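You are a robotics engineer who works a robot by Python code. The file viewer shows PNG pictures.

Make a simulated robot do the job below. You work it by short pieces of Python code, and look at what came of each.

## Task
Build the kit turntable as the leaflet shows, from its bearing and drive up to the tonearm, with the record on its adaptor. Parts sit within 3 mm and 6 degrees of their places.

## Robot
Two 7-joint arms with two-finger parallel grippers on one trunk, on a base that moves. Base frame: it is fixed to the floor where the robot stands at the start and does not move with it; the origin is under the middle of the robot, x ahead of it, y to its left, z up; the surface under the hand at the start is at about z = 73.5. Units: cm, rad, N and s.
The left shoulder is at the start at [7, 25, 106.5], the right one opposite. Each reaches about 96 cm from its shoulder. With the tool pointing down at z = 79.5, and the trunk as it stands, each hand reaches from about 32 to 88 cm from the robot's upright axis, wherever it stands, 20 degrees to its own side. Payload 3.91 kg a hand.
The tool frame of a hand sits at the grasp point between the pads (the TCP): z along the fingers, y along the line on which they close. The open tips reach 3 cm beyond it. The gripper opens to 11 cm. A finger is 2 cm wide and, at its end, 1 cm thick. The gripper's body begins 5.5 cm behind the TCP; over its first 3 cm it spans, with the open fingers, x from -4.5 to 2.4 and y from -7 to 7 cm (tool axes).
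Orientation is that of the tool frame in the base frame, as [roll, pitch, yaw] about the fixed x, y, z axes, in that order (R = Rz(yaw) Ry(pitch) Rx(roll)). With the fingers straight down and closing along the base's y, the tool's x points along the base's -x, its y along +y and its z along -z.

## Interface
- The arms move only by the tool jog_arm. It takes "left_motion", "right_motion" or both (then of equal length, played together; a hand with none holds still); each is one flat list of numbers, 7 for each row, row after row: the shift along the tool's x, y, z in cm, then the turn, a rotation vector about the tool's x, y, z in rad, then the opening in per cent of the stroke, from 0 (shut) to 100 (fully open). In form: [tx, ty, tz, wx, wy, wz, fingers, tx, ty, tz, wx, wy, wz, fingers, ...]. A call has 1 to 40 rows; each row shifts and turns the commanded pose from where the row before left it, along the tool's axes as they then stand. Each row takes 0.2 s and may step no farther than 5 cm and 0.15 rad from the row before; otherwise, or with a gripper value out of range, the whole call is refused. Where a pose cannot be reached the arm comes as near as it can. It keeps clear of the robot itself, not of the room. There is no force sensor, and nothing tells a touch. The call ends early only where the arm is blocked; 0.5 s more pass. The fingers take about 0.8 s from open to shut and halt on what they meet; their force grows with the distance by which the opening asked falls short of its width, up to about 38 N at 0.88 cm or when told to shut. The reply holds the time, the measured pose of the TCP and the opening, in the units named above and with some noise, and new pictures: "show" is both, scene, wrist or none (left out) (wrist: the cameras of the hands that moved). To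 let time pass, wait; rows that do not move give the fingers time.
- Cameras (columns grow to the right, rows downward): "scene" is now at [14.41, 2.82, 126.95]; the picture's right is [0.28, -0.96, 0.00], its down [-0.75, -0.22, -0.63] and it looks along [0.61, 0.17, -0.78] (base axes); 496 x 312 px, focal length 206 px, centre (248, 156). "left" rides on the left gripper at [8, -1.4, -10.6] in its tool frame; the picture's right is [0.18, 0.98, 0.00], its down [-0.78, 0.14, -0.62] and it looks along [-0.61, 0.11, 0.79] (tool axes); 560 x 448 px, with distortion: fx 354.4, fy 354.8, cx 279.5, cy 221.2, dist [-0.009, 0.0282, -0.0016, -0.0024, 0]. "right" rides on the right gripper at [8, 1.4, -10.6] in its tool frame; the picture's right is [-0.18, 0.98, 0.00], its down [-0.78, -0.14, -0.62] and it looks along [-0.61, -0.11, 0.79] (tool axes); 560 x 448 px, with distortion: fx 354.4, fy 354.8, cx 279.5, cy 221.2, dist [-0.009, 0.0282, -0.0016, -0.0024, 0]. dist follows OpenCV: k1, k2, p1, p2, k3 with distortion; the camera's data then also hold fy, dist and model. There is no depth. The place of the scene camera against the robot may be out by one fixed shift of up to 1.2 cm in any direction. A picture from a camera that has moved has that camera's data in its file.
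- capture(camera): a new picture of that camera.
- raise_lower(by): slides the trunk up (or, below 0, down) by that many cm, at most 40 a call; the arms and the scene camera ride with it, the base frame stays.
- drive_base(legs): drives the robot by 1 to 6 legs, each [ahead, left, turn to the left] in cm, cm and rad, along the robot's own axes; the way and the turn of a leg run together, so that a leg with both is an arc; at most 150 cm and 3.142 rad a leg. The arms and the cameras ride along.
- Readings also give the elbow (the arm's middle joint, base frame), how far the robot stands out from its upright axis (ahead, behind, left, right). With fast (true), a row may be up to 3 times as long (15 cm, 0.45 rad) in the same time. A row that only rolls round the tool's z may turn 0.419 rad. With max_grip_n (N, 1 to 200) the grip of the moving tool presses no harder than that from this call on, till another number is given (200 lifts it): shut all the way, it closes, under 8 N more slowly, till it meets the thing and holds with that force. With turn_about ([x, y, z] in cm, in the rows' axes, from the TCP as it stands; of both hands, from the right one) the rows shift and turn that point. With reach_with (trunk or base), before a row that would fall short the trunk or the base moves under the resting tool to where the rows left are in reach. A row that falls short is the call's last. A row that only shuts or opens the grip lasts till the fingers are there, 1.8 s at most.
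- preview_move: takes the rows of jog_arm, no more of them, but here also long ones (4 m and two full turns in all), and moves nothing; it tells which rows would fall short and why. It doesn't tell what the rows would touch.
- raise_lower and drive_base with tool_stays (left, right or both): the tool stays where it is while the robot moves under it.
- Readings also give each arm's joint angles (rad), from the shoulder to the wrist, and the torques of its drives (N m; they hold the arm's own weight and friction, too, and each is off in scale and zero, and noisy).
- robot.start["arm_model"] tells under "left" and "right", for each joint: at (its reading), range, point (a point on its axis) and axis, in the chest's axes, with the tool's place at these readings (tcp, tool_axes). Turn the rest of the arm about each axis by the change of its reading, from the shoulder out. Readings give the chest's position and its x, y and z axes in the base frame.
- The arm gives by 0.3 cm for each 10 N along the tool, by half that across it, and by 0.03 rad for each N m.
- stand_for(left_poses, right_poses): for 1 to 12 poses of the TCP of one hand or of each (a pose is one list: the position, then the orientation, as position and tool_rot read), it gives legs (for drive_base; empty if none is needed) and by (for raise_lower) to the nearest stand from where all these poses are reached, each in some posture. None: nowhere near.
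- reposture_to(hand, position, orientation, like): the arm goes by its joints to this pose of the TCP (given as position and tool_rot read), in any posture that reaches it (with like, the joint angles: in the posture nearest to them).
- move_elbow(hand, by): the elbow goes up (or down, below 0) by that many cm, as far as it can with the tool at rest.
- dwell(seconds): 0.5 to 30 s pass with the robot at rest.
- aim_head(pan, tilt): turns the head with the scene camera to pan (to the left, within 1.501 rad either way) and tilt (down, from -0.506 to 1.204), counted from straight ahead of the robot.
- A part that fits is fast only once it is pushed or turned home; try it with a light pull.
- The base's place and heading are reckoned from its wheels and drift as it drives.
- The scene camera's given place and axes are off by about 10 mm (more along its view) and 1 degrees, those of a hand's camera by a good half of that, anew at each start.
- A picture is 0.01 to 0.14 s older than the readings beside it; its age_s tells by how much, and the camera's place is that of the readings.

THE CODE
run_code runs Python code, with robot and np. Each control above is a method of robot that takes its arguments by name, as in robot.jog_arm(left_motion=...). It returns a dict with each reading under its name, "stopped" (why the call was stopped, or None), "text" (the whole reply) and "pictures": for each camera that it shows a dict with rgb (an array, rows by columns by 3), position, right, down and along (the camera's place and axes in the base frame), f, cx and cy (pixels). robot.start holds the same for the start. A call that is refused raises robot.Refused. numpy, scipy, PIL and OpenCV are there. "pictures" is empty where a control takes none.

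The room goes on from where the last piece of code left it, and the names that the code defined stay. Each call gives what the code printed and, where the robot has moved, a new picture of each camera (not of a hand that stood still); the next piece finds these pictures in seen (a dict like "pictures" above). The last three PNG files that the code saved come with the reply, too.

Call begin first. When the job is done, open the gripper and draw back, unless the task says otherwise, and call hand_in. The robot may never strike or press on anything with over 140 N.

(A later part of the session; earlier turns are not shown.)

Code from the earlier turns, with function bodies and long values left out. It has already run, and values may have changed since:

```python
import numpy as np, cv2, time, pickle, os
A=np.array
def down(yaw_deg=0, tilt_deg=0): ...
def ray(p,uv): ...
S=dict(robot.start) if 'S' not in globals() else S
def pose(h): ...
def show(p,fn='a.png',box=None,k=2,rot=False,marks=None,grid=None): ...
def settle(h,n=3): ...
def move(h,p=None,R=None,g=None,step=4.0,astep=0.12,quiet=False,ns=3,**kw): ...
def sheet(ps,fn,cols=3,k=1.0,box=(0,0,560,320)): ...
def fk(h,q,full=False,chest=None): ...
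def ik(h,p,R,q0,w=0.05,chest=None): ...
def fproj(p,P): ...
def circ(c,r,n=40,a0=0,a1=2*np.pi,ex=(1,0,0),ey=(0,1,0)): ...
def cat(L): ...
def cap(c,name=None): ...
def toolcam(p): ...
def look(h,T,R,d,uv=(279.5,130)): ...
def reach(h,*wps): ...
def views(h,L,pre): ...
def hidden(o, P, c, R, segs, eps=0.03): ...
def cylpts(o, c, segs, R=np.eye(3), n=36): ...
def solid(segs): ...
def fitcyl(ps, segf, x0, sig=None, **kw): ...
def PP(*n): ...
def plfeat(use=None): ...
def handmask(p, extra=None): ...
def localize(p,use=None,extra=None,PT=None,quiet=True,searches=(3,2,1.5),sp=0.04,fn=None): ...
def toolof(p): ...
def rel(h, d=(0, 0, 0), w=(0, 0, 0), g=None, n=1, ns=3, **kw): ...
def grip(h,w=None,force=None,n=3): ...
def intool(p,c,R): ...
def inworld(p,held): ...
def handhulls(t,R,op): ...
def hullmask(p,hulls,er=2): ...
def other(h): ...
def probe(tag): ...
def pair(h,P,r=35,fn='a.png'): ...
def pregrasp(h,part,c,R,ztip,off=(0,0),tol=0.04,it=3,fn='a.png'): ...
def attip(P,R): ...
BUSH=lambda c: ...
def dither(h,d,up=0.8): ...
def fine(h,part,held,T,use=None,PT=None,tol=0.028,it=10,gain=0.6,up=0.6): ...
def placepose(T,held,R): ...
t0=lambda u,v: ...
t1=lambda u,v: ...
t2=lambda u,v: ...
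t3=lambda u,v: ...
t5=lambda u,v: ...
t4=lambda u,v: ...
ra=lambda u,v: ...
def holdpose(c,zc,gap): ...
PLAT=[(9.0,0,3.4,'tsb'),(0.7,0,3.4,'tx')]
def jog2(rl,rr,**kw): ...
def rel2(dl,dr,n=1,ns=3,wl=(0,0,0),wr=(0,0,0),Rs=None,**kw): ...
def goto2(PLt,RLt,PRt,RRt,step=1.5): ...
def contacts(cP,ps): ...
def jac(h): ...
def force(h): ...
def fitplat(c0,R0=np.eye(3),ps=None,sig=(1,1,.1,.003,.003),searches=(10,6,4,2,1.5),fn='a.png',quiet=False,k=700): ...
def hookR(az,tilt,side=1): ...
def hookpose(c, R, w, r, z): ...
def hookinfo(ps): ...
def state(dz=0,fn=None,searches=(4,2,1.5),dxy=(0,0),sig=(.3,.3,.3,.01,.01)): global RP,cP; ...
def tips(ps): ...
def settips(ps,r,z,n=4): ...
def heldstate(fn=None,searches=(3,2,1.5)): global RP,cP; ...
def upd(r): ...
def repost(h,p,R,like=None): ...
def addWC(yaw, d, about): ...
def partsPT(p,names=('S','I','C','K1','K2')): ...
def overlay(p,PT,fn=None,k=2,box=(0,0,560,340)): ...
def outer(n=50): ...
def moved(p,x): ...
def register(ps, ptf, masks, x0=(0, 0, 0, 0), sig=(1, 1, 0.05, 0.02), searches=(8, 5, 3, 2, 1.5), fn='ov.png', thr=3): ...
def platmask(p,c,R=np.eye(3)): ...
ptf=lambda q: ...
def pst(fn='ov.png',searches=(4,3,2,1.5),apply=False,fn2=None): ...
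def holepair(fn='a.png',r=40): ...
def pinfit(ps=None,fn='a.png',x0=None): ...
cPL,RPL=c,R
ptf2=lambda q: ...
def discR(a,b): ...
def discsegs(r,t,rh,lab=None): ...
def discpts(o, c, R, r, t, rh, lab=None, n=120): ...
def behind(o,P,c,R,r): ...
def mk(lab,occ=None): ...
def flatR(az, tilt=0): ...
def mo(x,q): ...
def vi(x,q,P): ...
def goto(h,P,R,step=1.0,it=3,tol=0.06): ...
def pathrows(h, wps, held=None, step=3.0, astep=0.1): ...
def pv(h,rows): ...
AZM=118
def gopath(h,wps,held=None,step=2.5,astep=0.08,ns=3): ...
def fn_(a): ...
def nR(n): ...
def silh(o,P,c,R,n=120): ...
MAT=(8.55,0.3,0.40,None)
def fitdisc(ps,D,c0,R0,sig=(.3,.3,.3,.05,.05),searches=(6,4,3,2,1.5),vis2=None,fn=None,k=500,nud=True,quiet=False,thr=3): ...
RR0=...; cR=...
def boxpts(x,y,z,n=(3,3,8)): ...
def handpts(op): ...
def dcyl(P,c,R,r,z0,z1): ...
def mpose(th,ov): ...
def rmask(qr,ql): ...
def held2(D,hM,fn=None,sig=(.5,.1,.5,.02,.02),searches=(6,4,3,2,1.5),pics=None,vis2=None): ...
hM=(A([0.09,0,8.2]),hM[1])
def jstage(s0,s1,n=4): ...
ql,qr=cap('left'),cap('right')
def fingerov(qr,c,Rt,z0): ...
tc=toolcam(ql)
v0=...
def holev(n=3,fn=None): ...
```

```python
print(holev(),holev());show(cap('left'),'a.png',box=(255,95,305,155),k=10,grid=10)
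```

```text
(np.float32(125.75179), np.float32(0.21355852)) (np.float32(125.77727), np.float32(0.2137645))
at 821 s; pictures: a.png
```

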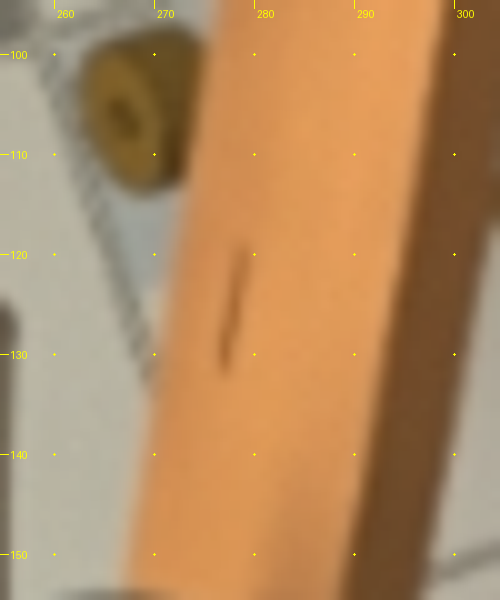

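```python
v0=holev()[0]
for s0,s1,n in((.4,.5,4),(.5,.6,4),(.6,.7,4),(.7,.8,4),(.8,.9,4),(.9,1,4)):
    jstage(s0,s1,n);v=holev();print(s1,n,v,'dv %.2f'%(v[0]-v0));d=v[0]-v0;v0=v[0]
    if abs(d)>2.5 or S['left_opening']<0.1: print('SLIP');break
h=held2(MAT,(A([0.1,0,8.5]),hM[1]),'a.png')
```

```text
left err [ 0.     0.02  -0.016] [-0.001  0.553 -0.312] q [1.025, 1.114, -1.567, 1.984, 0.775, -0.365, 1.96] elbow [ 18.4  60.1 124.4] open 0.22
0.5 4 (np.float32(126.31533), np.float32(0.23426272)) dv 0.56
left err [-0.033  0.123  0.11 ] [ 0.109 -0.16   0.118] q [1.075, 1.115, -1.682, 1.96, 0.934, -0.15, 1.787] elbow [ 18.6  60.7 124.9] open 0.22
0.6 4 (np.float32(126.33333), np.float32(0.2250889)) dv 0.02
left err [-0.018 -0.017 -0.096] [0.007 0.072 0.337] q [1.218, 1.11, -1.916, 1.944, 0.983, 0.106, 1.737] elbow [ 19.9  60.  127.2] open 0.22
0.7 4 (np.float32(126.33707), np.float32(0.22588493)) dv 0.00
left err [ 0.092 -0.031  0.071] [-0.209 -0.019 -0.297] q [1.197, 1.114, -1.953, 1.927, 0.932, 0.297, 1.742] elbow [ 19.6  60.4 126.9] open 0.22
0.8 4 (np.float32(126.00177), np.float32(0.22148839)) dv -0.34
left err [-0.073 -0.113  0.074] [ 0.321 -0.029 -0.167] q [1.159, 1.122, -1.962, 1.904, 0.887, 0.494, 1.74] elbow [ 19.   60.3 126. ] open 0.22
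0.9 4 (np.float32(126.23984), np.float32(0.20078748)) dv 0.24
left err [-0.192  0.036 -0.006] [-0.43   0.005  0.185] q [1.108, 1.136, -1.946, 1.89, 0.864, 0.658, 1.707] elbow [ 18.2  60.6 125.4] open 0.22
1 4 (np.float32(126.20917), np.float32(0.18884489)) dv -0.03
t 831.2 held [ 0.291 -0.088  8.511] n [ 0.009 -1.     0.001] open 0.22 world [ 48.673  13.566 101.783]
at 831 s; pictures: scene, left, a.png
```

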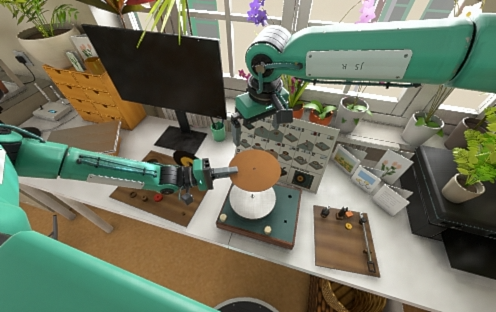

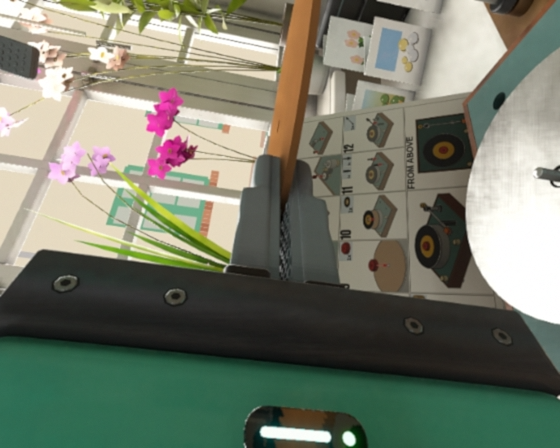

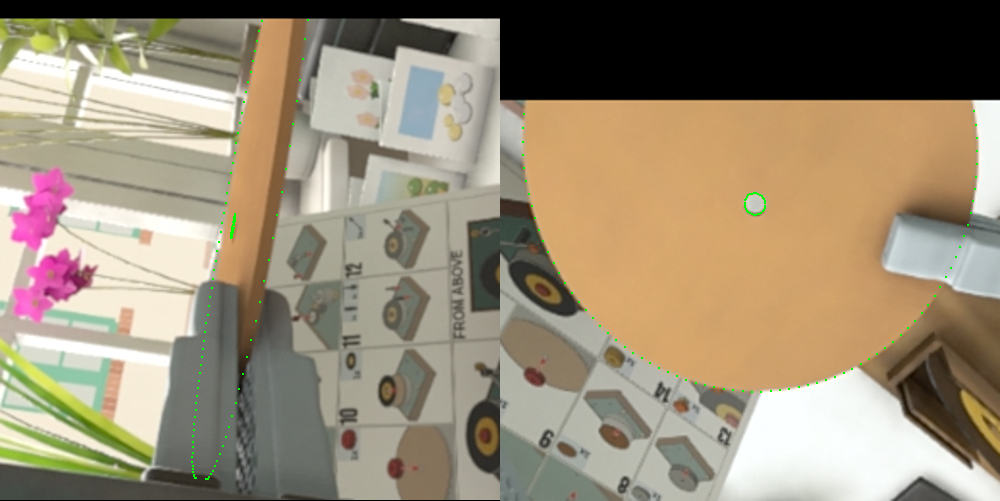

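```python
ql=cap('left');tc=toolcam(ql)
for uv in[(303,161),(311,168),(314,180),(316,196),(327,203),(330,230),(334,260),(337,280)]:
    o,d=ray(tc,uv);print(uv,(o+d*(1.0-o[0])/d[0]).round(2))
qs=PP('GR0','GR1','GR2','GL0','GL1','GL2');qs=[moved(q,[0.02,-0.005,0,np.radians(-0.22)]) for q in qs]
for q in qs: q['mask']=handmask(q)
cPL,RPL,_=fitplat(cPL,RPL,qs,sig=(.3,.3,.3,.03,.03),searches=(3,2,1.5),fn=None)
hM=(A([0.12,0,8.5]),hM[1]);TAU=6.5
gopath('left',[([48.45,13.9,101.8],flatR(AZM,TAU))],hM[0],step=1,astep=0.03)
Rw=down(45,-8);Pw=look('right',[48.45,13.9,101.8],Rw,25,uv=(285,110));print(Pw)
if reach('right',(Pw,Rw)): move('right',Pw,Rw,step=2)
h=held2(MAT,hM,'a.png');print(holev())
```

```text
(303, 161) [1.   0.86 2.92]
(311, 168) [1.   1.19 2.4 ]
(314, 180) [1.   1.25 1.43]
(316, 196) [1.   1.24 0.24]
(327, 203) [ 1.    1.64 -0.12]
(330, 230) [ 1.    1.57 -1.75]
(334, 260) [ 1.    1.54 -3.22]
(337, 280) [ 1.    1.53 -4.05]
fit [ 0.059  0.012  0.001 -0.002 -0.004] sd [0.01  0.009 0.012 0.001 0.001] rms 0.65 n [193, 233, 130, 188, 230, 186]
platter [48.506 13.938 80.618] tilt [-0.585  0.33 ]
left err [ 0.059 -0.072  0.148] [0.265 0.141 0.128] q [1.173, 1.183, -1.965, 1.96, 0.841, 0.518, 1.752] elbow [ 17.1  61.6 127.5] open 0.22
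[ 49.036  14.05  115.676]
right at [ 49.301  14.19  115.59 ] err [-0.265 -0.14   0.086] [ 0.032 -0.079 -0.228] open 11.01
t 834.2 held [ 0.222 -0.1    8.542] n [ 0.004 -1.     0.001] open 0.22 world [ 48.267  13.841 101.808]
(np.float32(125.967186), np.float32(0.207671))
at 834 s; pictures: scene, right, left, a.png
```

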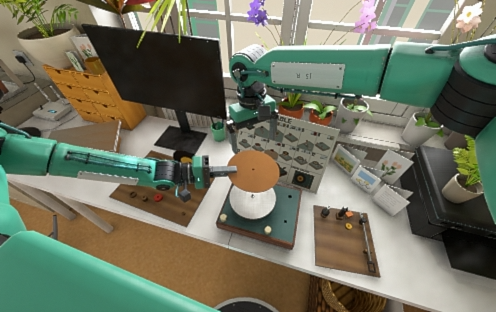

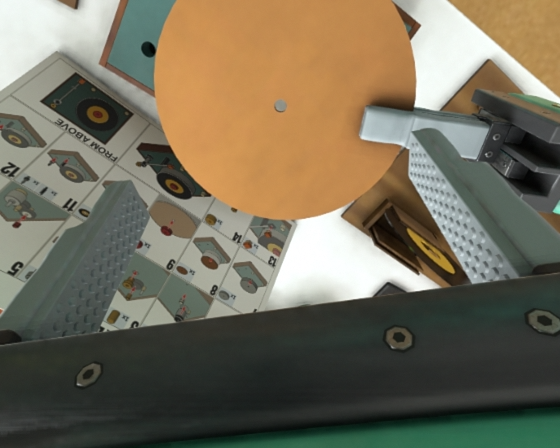

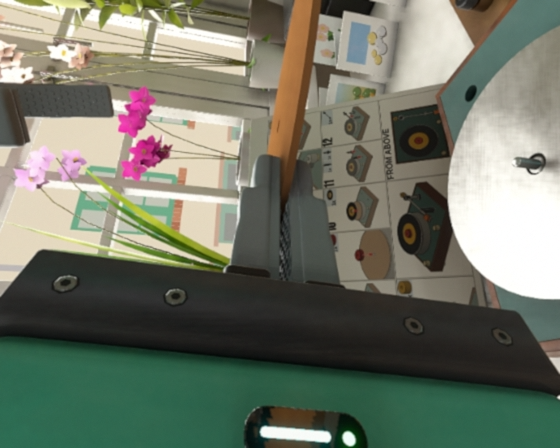

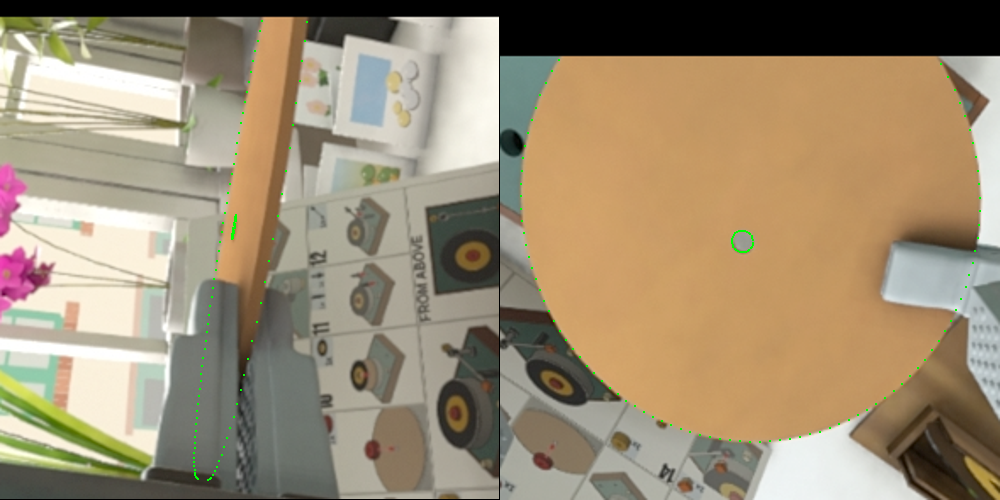

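```python
hM=(A([0.18,-0.03,8.52]),hM[1])
upd(robot.raise_lower(by=-10));upd(robot.raise_lower(by=-4.6))
PINS=[(0.331,3.4,4.85,'s')]
def platPT(p,pin=True):
    P,T=cylpts(p['position'],cPL,PLAT+(PINS if pin else []),RPL,120);v=~hidden(p['position'],P,cPL,RPL,solid(PLAT+PINS));Q,U=cat([plfeat(('piv','sq','rect')),partsPT(p,('K1','K2'))]);w=~hidden(p['position'],Q,cPL,RPL,solid(PLAT))
    return np.vstack([P[v],Q[w]]),np.vstack([T[v],U[w]])
def meas(D,hM,fn='a.png',k=600,sig=(.15,.15,.15,.01,.01)):
    ql,qr=cap('left'),cap('right');c,R=inworld(ql,hM);out=[]
    t,Rt=toolof(ql);hl=handhulls(t,Rt,ql['open'])+[t+boxpts((3,11),(-4.5,4.5),(-14,-7.5),(2,2,2))@Rt.T]
    for q in(ql,qr):
        P,T=platPT(q);v=~behind(q['position'],P,c,R,D[0]+0.15)
        if q is qr: m=hullmask(q,hl);uv=np.clip(fproj(q,P).astype(int),0,[559,447]);v&=m[uv[:,1],uv[:,0]]>0
        else: v&=~hidden(q['position'],P,c,R,[(D[0]+.1,-.3,.3)])
        q=localize(q,PT=(P[v],T[v]),sp=0.06);out.append(q)
    ql,qr=out;qr['mask']=rmask(qr,ql);c0,R=inworld(ql,hM)
    c,R=fitdisc([ql,qr],D,c0,R,sig=sig,searches=(4,3,2,1.5),fn=fn,quiet=True,k=k);h=intool(ql,c,R)
    pin=cPL+RPL@[0,0,min(c[2]-cPL[2],5.0)];print('disc',c,'pin-disc',(pin-c)[:2],'held',h[0],'n',R[:,2],'open',ql['open']);return c,R,pin,ql,qr
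c,R,pin,ql,qr=meas(MAT,hM)
u,v=fproj(ql,[48.47,13.88,85.5])[0];overlay(ql,platPT(ql),'b.png',k=10,box=(int(u-40),int(v-40),int(u+40),int(v+40)))
```

```text
disc [48.088 13.811 87.397] pin-disc [0.39  0.075] held [ 0.186 -0.076  8.446] n [ 0.047 -0.096  0.994] open 0.22
at 837 s; pictures: scene, right, left, a.png, b.png
```

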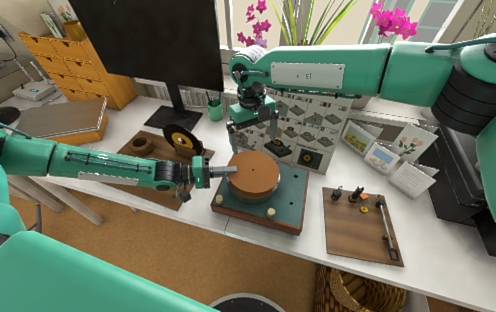

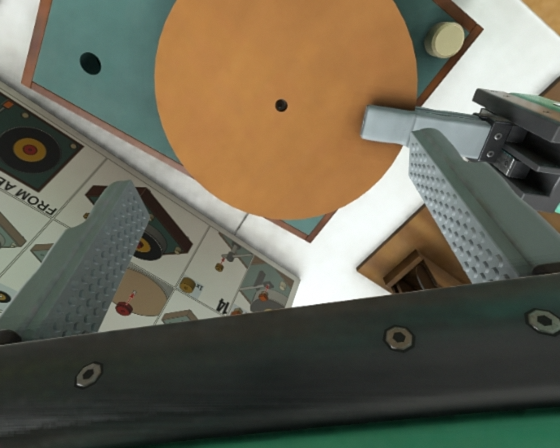

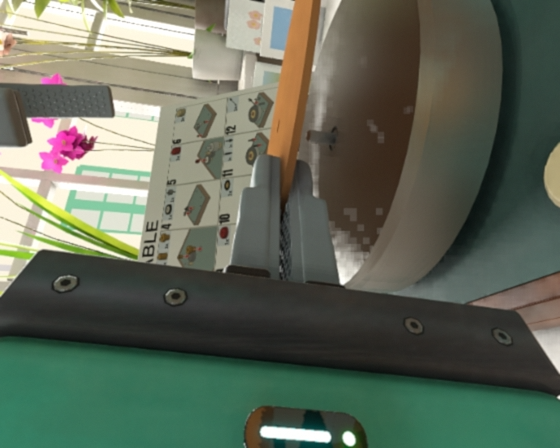

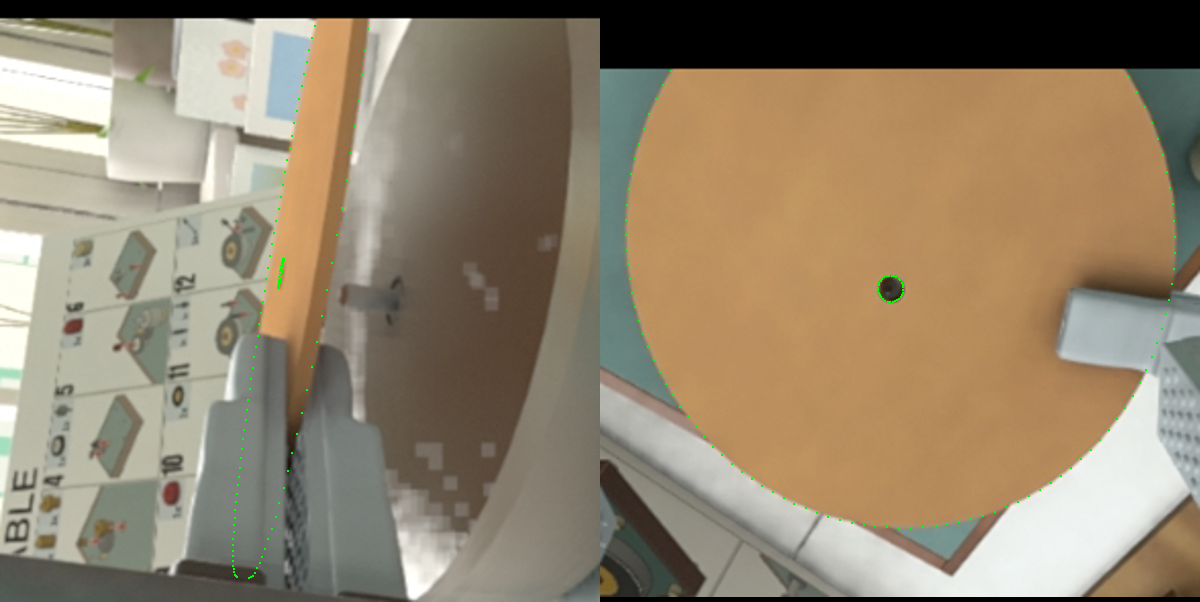

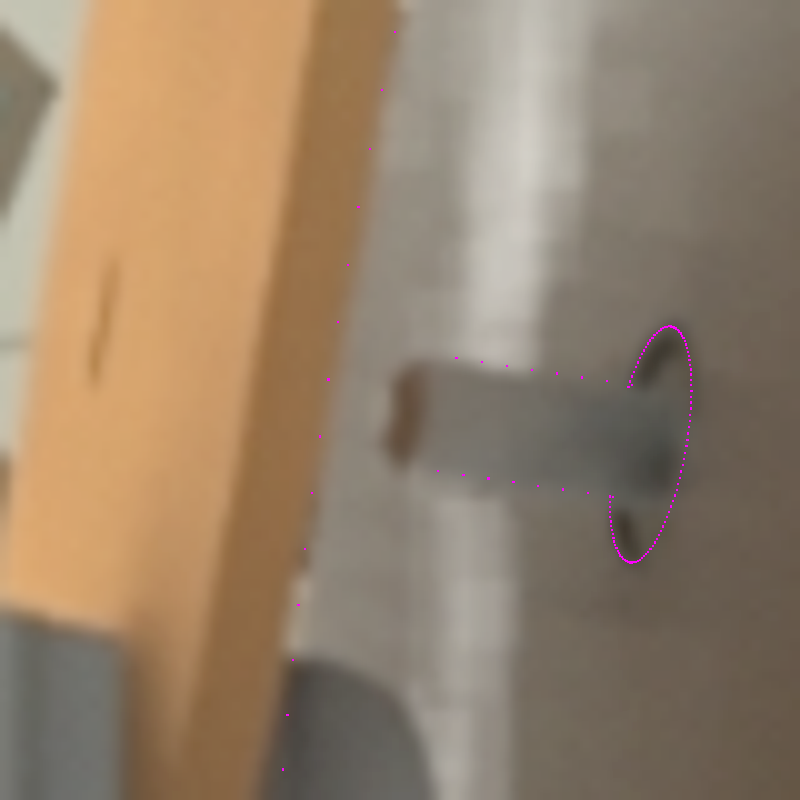

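```python
qs2=[localize(q,PT=platPT(q,False)) for q in qs]+[ql]
x,_=fitcyl(qs2,lambda x:[(x[2],84.1,85.5,'s')],[48.5,13.9,0.331],[.2,.2,.02],searches=(3,2,1.5),fn='b.png',k=280,mask=False)
PIN=A([x[0],x[1]]);print(PIN,'axis',cPL+RPL@[0,0,4.3])
def meas2(D,hM,**kw):
    c,R,pin,ql,qr=meas(D,hM,**kw);return c,R,PIN-c[:2],ql,qr
d=PIN-c[:2];rel('left',[d[0],d[1],0],n=2);upd(robot.raise_lower(by=-1.1))
c,R,d,ql,qr=meas2(MAT,hM);print('d',d)
```

```text
fit [48.483 13.939  0.338] sd [0.015 0.012 0.005] rms 0.55 n [16, 15, 15, 1, 13, 14, 16]
[48.483 13.939] axis [48.481 13.894 84.918]
disc [48.55  13.937 86.289] pin-disc [-0.073 -0.05 ] held [ 0.192 -0.089  8.396] n [ 0.048 -0.095  0.994] open 0.22
d [-0.067  0.002]
at 839 s; pictures: scene, right, left, b.png, a.png
```

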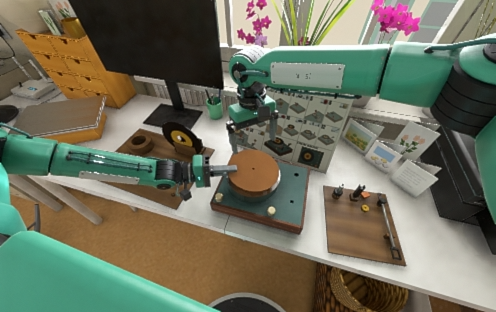

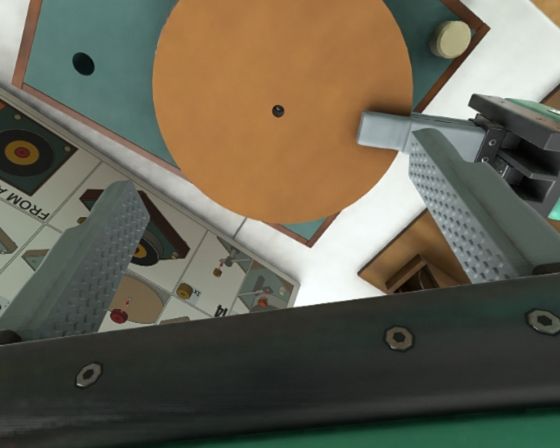

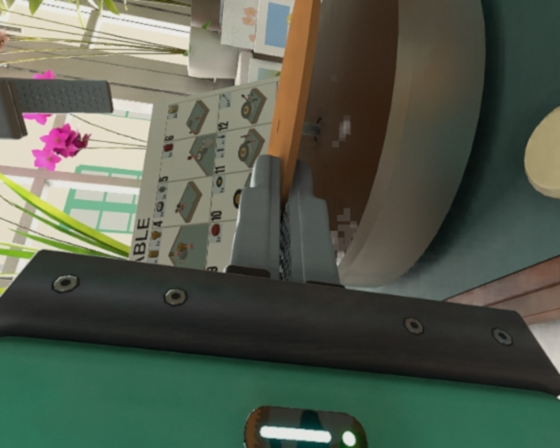

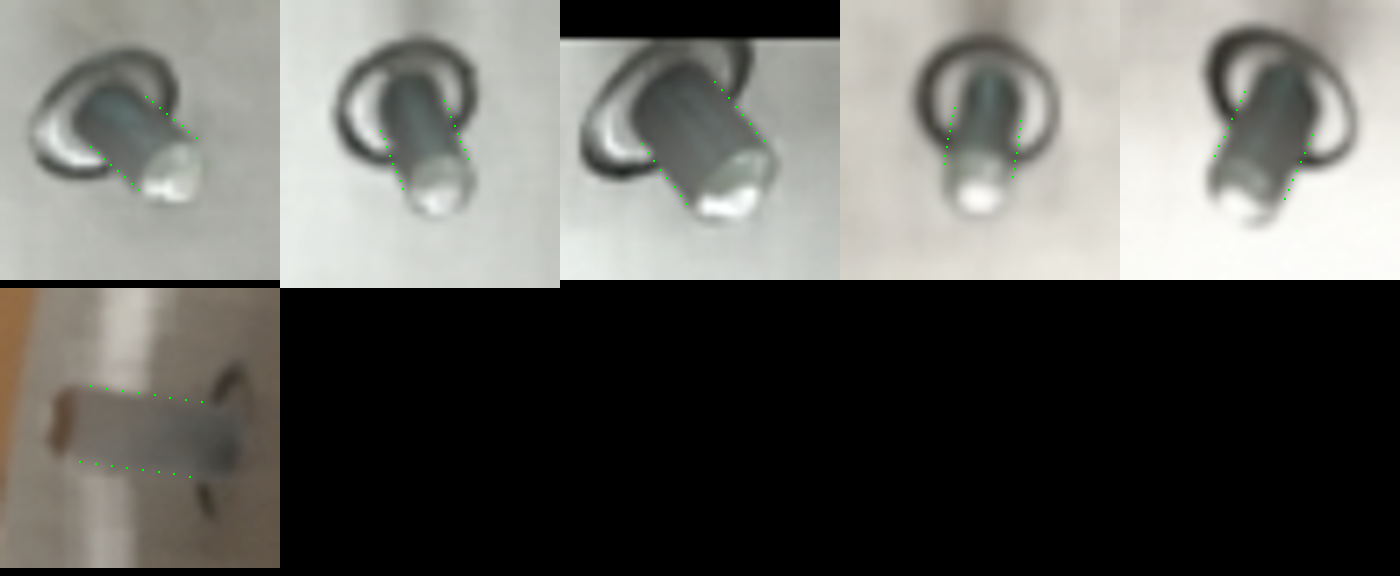

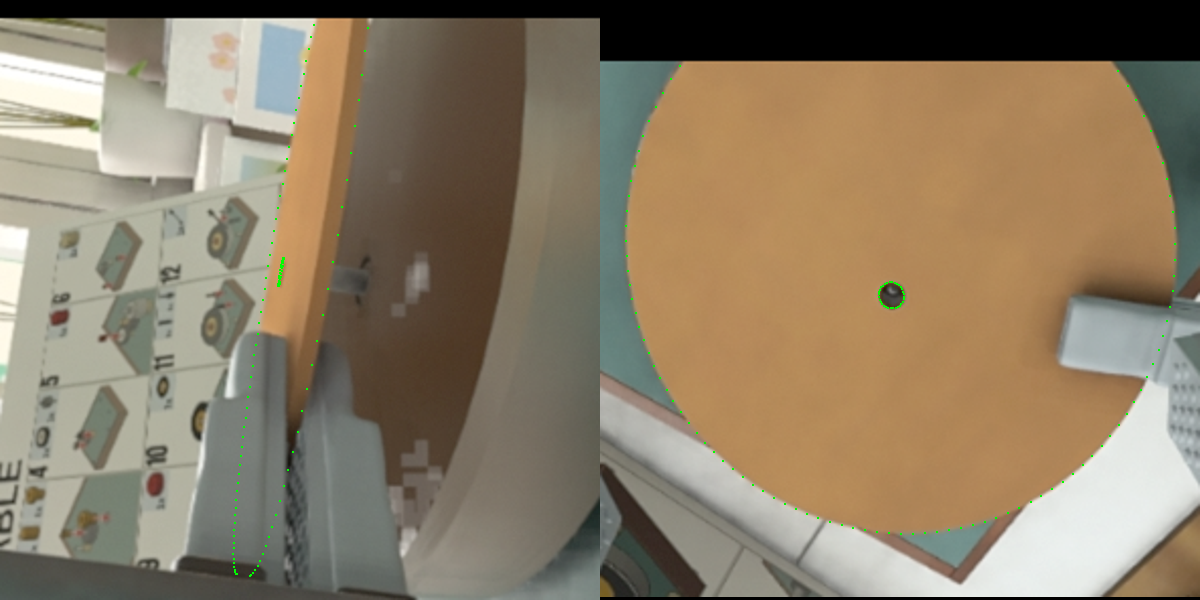

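```python
hM=(A([0.19,-0.06,8.42]),hM[1])
rel('left',[-0.05,0,0])
ims=[]
for dz in(-0.3,-0.25,-0.25):
    upd(robot.raise_lower(by=dz));c,R,d,ql,qr=meas2(MAT,hM,fn=None);print('d',d)
    u,v=fproj(qr,c)[0];ims.append(show(qr,None,box=(u-15,v-15,u+15,v+15),k=12).point(lambda v:int(255*(v/255)**0.6)))
    ims.append(show(ql,None,box=(250,90,330,170),k=4.5).point(lambda v:int(255*(v/255)**0.6)))
    if np.linalg.norm(R[:2,2]-[0.048,-0.095])>0.015 or np.linalg.norm(d)>0.14: print('check');break
sheet(ims,'a.png',cols=4)
```

```text
disc [48.502 13.931 85.938] pin-disc [-0.025 -0.045] held [ 0.212 -0.088  8.398] n [ 0.046 -0.096  0.994] open 0.22
d [-0.019  0.007]
disc [48.596 13.891 85.764] pin-disc [-0.118 -0.004] held [ 0.154 -0.089  8.374] n [ 0.049 -0.099  0.994] open 0.22
d [-0.112  0.048]
disc [48.505 13.897 85.372] pin-disc [-0.026 -0.008] held [ 0.24  -0.109  8.329] n [ 0.048 -0.099  0.994] open 0.22
d [-0.022  0.042]
at 843 s; pictures: scene, right, left, a.png
```

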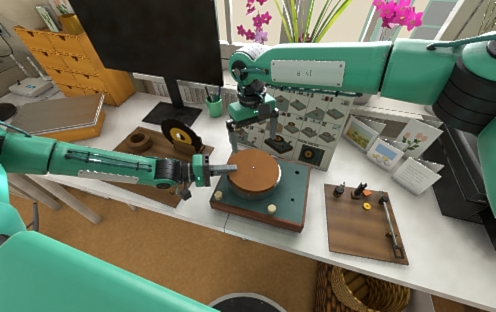

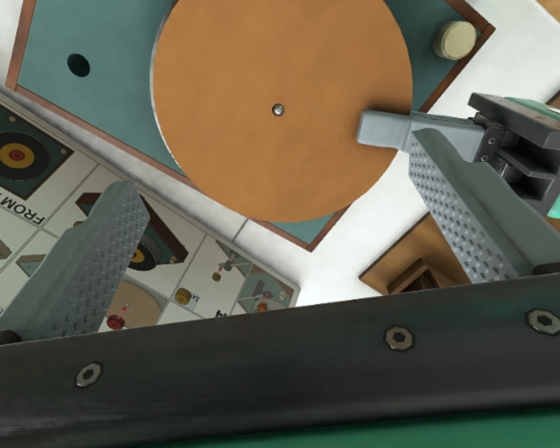

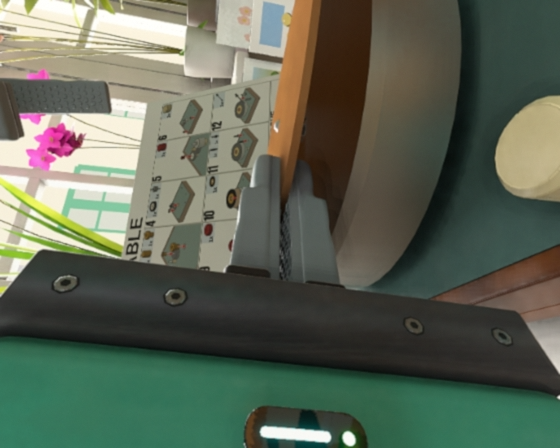

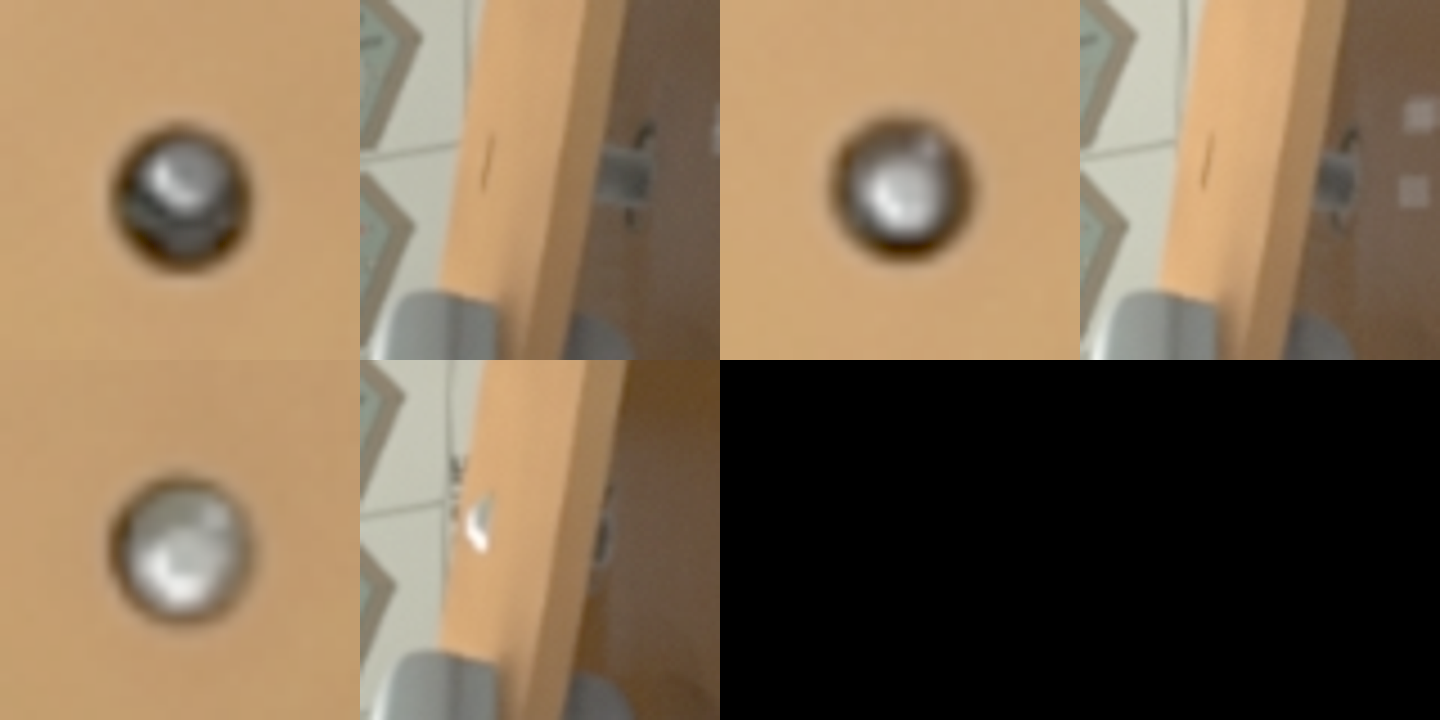

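```python
upd(robot.raise_lower(by=-0.28));c,R,d,ql,qr=meas2(MAT,hM,fn=None);print('d',d)
t,Rt=toolof(ql);top=lambda P:((P-cPL)@RPL)[...,2]-3.4
print('finger over platter',top(t+A([[0,1.2,2.5],[0,1.25,1.4],[0,1.64,-0.1]])@Rt.T),'far edge',top(c+Rt[:,2]*8.55-[0,0,.15]))
grip('left',0.75,n=4)
out=A([np.cos(np.radians(AZM)),np.sin(np.radians(AZM)),0])
rel('left',out*2.0,n=5);qa=cap('left')
rel('left',out*2.2,n=8);qb=cap('left')
sheet([show(q,None,box=(200,0,480,300),k=2.2,rot=False).rotate(-90,expand=True) for q in(qa,qb)],'a.png',cols=2)
```

```text
disc [48.553 13.938 85.169] pin-disc [-0.074 -0.047] held [ 0.146 -0.044  8.439] n [ 0.054 -0.094  0.994] open 0.22
d [-0.07   0.001]
finger over platter [0.513 0.575 0.339] far edge 0.1322926393635102
open 0.8
at 849 s; pictures: scene, left, a.png
```

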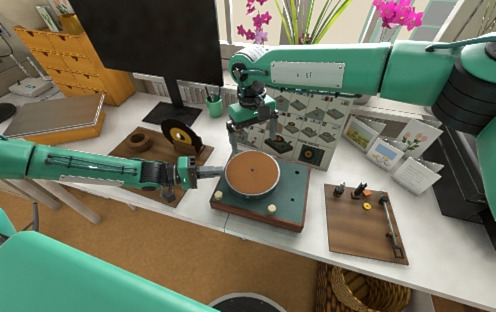

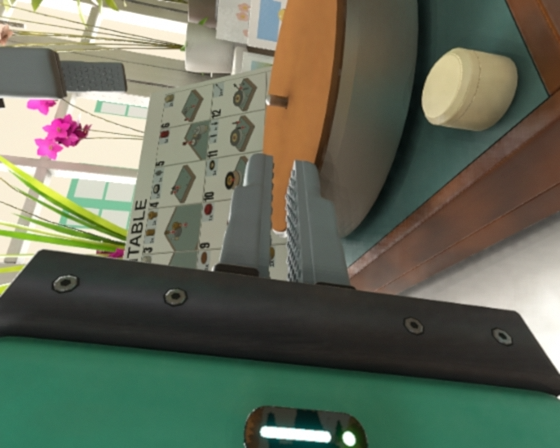

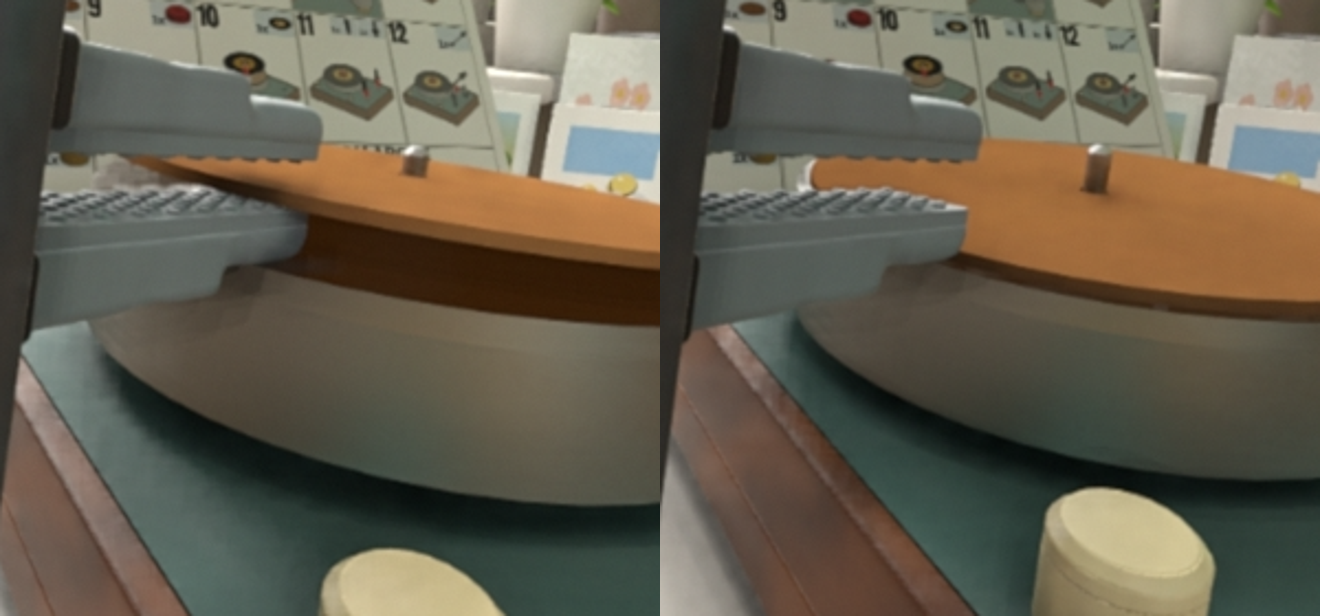

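```python
qr=cap('right');ql=cap('left');qr=localize(qr,PT=cat([plfeat(('piv','sq','rect')),partsPT(qr,('K1','K2'))]));qr['mask']=rmask(qr,ql)
c,R=fitdisc([qr,ql],MAT,cPL+RPL@[0,0,3.55],RPL,sig=(.1,.1,.1,.01,.01),searches=(3,2,1.5),fn='a.png');print(c,R[:,2],(c-cPL)@RPL)
rel('left',out*3+[0,0,2],n=2,ns=0);upd(robot.raise_lower(by=12.0))
move('right',[46,-4,116],down(40,10),quiet=True)
def jpath(h,P,R,like,n=10,held=None,run=True,step=3,astep=0.12):
    q0=A(S[h+'_joint angles']);q1,e=ik(h,A(P,float),R,like);assert e<0.05,e
    o0=pose(h)[0]-fk(h,q0)[0];wps=[]
    for s in np.linspace(0,1,n+1)[1:]:
        p,Rr=fk(h,q0+(q1-q0)*s);wps.append((p+o0*(1-s),Rr))
    H=np.vstack([p+handpts(S[h+'_opening'])@Rr.T for p,Rr in wps]);print('q1',q1,'hand box',H.min(0).round(1),H.max(0).round(1),'rec %.1f'%dcyl(H,cR,RR0,8.72,-.1,.1))
    if run: gopath(h,wps,step=step,astep=astep)
    return wps
wps=jpath('left',[44,42,104],down(10,0),[1.5,1.1,-1.5,2.0,1.4,-1.6,1.1],run=False)
```

```text
fit [ 0.055 -0.033  0.084 -0.01   0.001] sd [0.023 0.02  0.021 0.003 0.002] rms 0.79 n [82, 48]
[48.54  13.869 84.251] [-0.005 -0.001  1.   ] [ 0.055 -0.032  3.634]
q1 [ 1.397  1.311 -1.549  1.975  1.472 -1.453  0.844] hand box [27.7 25.8 93.6] [ 54.1  51.2 127. ] rec 6.4
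at 854 s; pictures: scene, right, left, a.png
```

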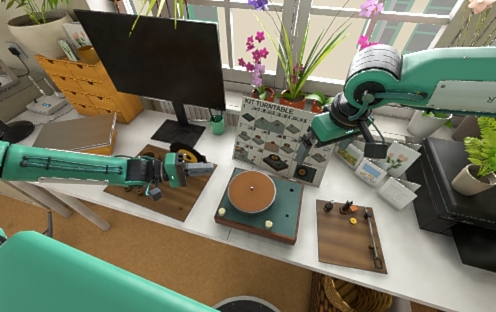

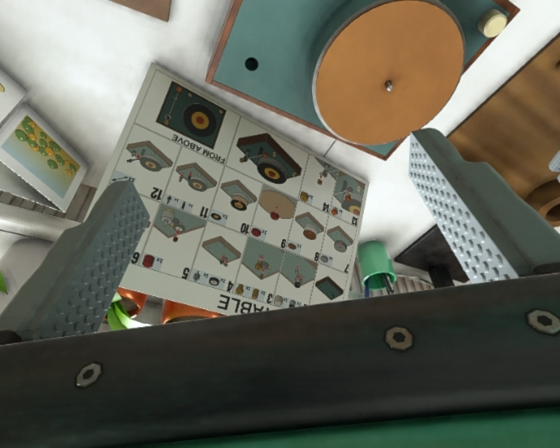

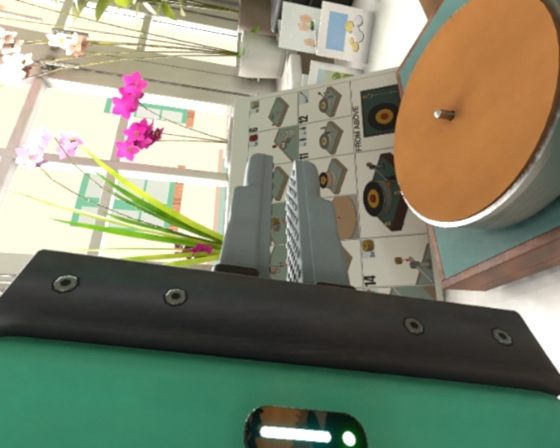

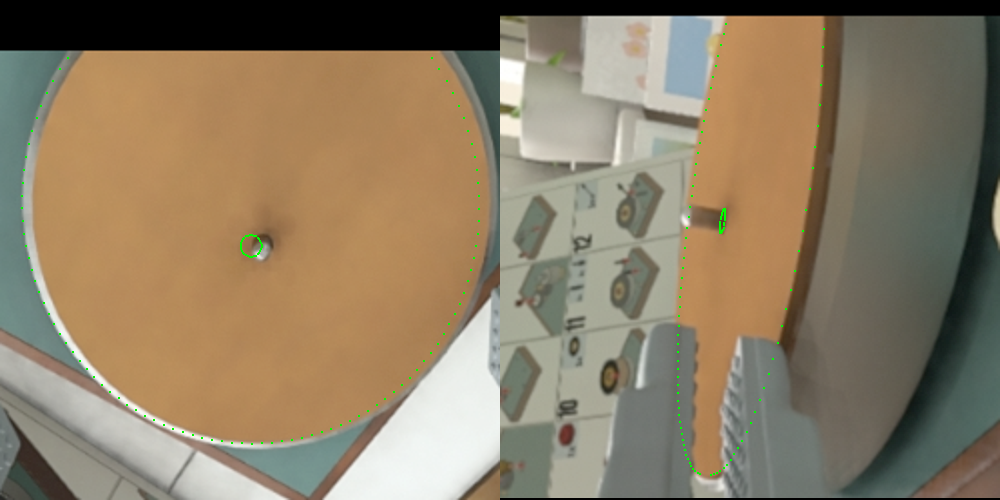

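```python
gopath('left',wps,step=3,astep=0.12);grip('left',11)
upd(robot.raise_lower(by=-12.0)) if False else None
qs=views('left',[(-10,10,[44,22,100]),(-60,10,[46,22,100])],'M2L')
move('left',[42,44,102],down(10,0),quiet=True)
qs+=views('right',[(40,10,[45,8,100]),(0,10,[44,8,100])],'M2R')
move('right',[44,-8,104],down(40,10),quiet=True)
def deckPT(p):
    Q,U=cat([plfeat(('piv','sq','rect')),partsPT(p,('K1','K2'))]);w=~hidden(p['position'],Q,cPL,RPL,[(9.15,0,3.8)]);return Q[w],U[w]
qs=[localize(q,PT=deckPT(q),quiet=False) for q in qs]
c1,R1,_=fitplat(cPL,RPL,qs,sig=(.3,.3,.3,.03,.03),searches=(3,2,1.5),fn=None)
c,R=fitdisc(qs,MAT,c1+R1@[0,0,3.55],R1,sig=(.2,.2,.2,.02,.02),searches=(3,2,1.5),fn='a.png',k=450);print(c,R[:,2],(c-c1)@R1)
x,_=fitcyl(qs,lambda x:[(x[2],84.45,85.5,'s')],[c[0],c[1],0.331],[.2,.2,.02],searches=(3,2,1.5),fn='b.png',k=280,mask=False)
```

```text
left err [-0.035  0.006 -0.18 ] [-0.064  0.163 -0.454] q [1.874, 1.285, -2.094, 1.993, 1.546, -1.323, 0.869] elbow [ 14.5  63.  132.2] open 0.8
open 10.99
M2L0 -10 10 [44, 22, 100] [ 28.3  54.8 132.7] [1.73, 0.885, -2.084, 2.161, 1.251, -1.119, 1.169]
M2L1 -60 10 [46, 22, 100] [ 28.3  55.1 133.5] [1.759, 0.885, -2.107, 2.059, 1.47, -0.998, 0.126]
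M2R0 40 10 [45, 8, 100] [ 41.8 -29.3 132.6] [1.682, 0.147, -1.953, 1.789, -1.696, 1.084, -2.157]
M2R1 0 10 [44, 8, 100] [ 41.5 -26.2 133. ] [1.702, 0.08, -1.96, 1.784, -1.709, 1.197, -1.401]
loc [-0.052  0.014  0.01 ] [0.016 0.047 0.014] n 78 rms 0.48
loc [-0.025 -0.065  0.005] [0.017 0.053 0.039] n 221 rms 0.50
loc [-0.039 -0.041  0.104] [-0.035 -0.052  0.053] n 183 rms 0.58
loc [-0.019  0.026  0.053] [ 0.03  -0.021  0.047] n 111 rms 0.27
fit [-0.044  0.141  0.136  0.014  0.018] sd [0.013 0.012 0.016 0.001 0.001] rms 0.87 n [170, 234, 187, 181]
platter [48.462 14.079 80.754] tilt [-1.397 -0.674]
fit [-0.242  0.215 -0.01  -0.037 -0.025] sd [0.011 0.011 0.014 0.001 0.002] rms 0.56 n [115, 142, 129, 105]
[48.263 14.207 84.292] [-0.014  0.012  1.   ] [-0.239  0.217  3.532]
fit [48.288 14.197  0.354] sd [0.019 0.015 0.006] rms 0.55 n [14, 16, 14, 16]
at 874 s; pictures: scene, right, left, a.png, b.png
```

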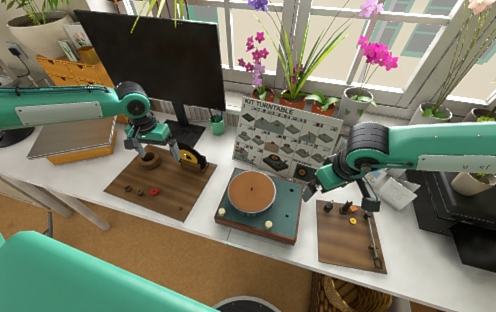

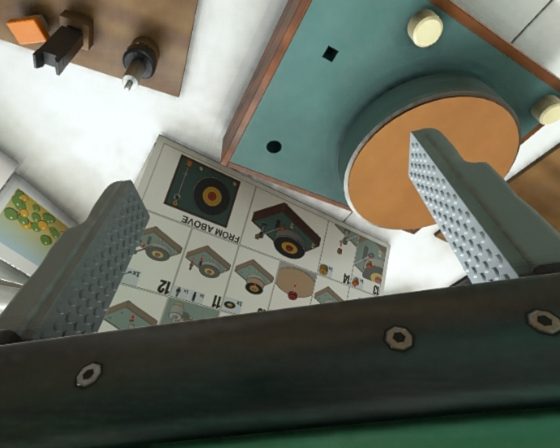

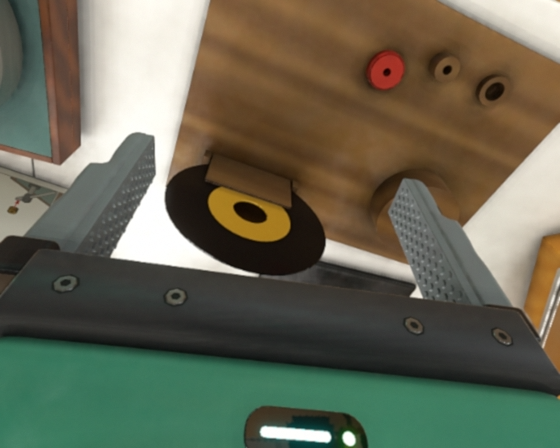

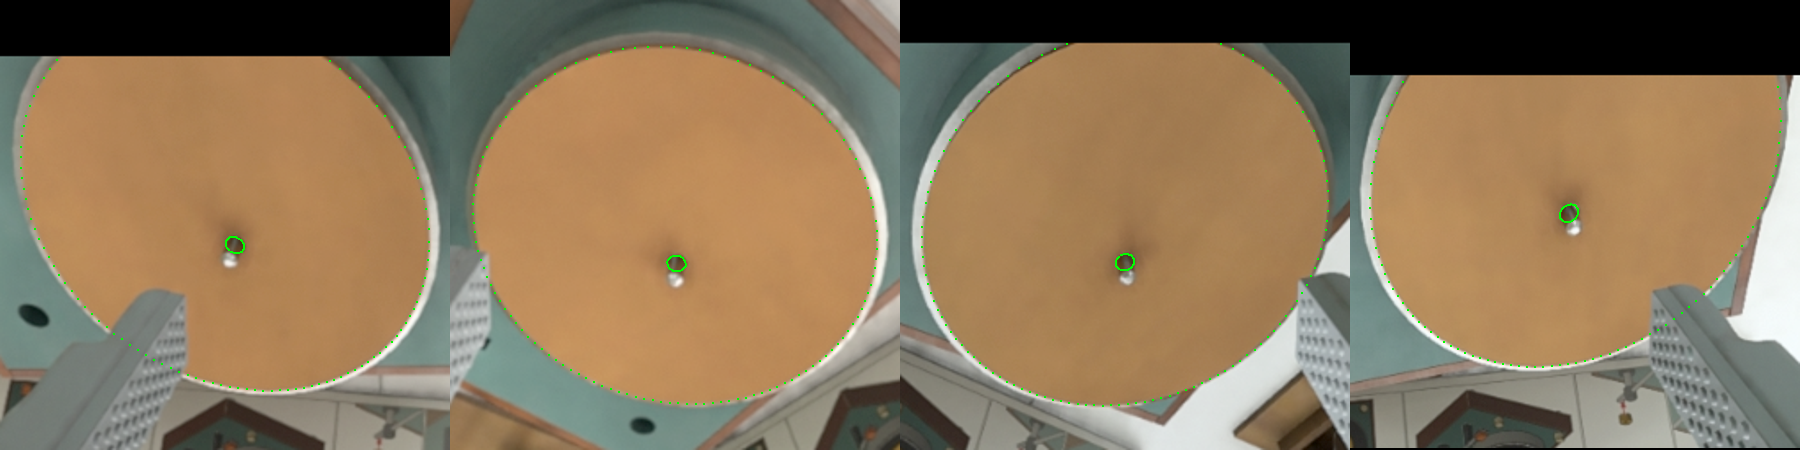

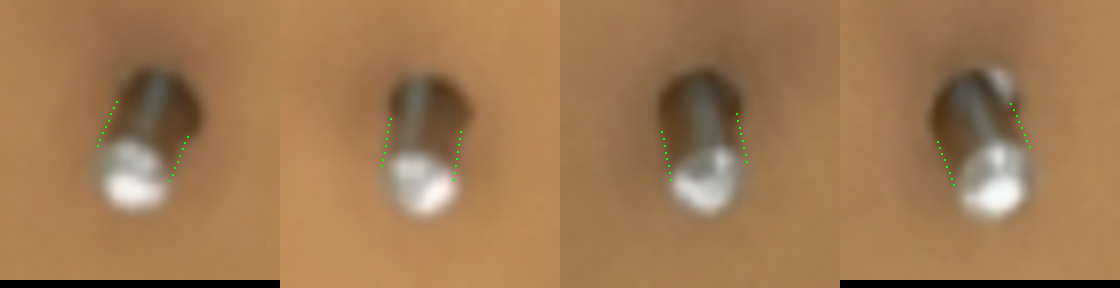

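```python
cMt,RMt=c,R
c1,R1,_=fitplat(cMt-RMt@[0,0,3.6],RMt,qs,sig=(.3,.3,.3,.03,.03),searches=(2,1.5,1.2),fn='a.png',k=480)
print((cMt-c1)@R1,R1[:,2])
print([ (q['d'][:3].round(3)) for q in qs])
```

```text
fit [ 0.084 -0.032 -0.052 -0.009 -0.014] sd [0.012 0.011 0.013 0.001 0.001] rms 0.59 n [188, 216, 190, 164]
platter [48.397 14.131 80.64 ] tilt [1.235 1.617]
[-0.031 -0.002  3.655] [-0.028  0.022  0.999]
[array([-0.052,  0.014,  0.01 ]), array([-0.025, -0.065,  0.005]), array([-0.039, -0.041,  0.104]), array([-0.019,  0.026,  0.053])]
at 874 s; pictures: a.png
```

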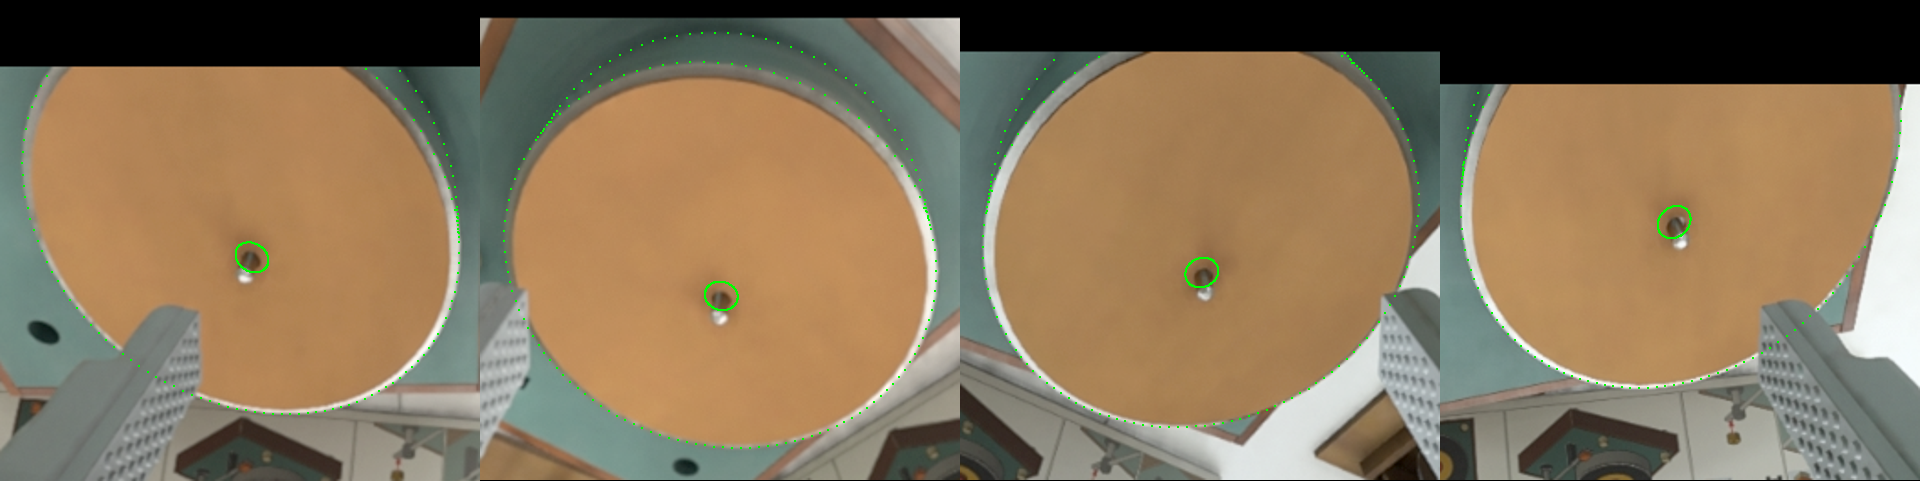

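```python
cPL,RPL=c1,R1
qq=localize(qb,PT=cat([deckPT(qb)]),quiet=False)
cb,Rb_,_=fitplat(cPL,RPL,[qq],sig=(.05,.05,.05,.005,.005),searches=(3,2,1.5),fn=None)
PT=cat([circ(cb+Rb_@[0,0,z],r,200,ex=Rb_[:,0],ey=Rb_[:,1]) for r,z in((9,3.4),(8.55,3.4),(8.55,3.7))])
sheet([show(qq,None,box=(250,0,400,240),k=6).point(lambda v:int(255*(v/255)**0.7)).rotate(-90,expand=True),overlay(qq,PT,k=6,box=(250,0,400,240)).rotate(-90,expand=True)],'a.png',cols=1)
```

```text
loc [-0.     0.05  -0.071] [0.027 0.081 0.064] n 124 rms 0.70
fit [-0.109 -0.026  0.082 -0.004  0.002] sd [0.028 0.026 0.02  0.001 0.002] rms 0.61 n [147]
platter [48.288 14.105 80.723] tilt [1.482 1.503]
at 874 s; pictures: a.png
```

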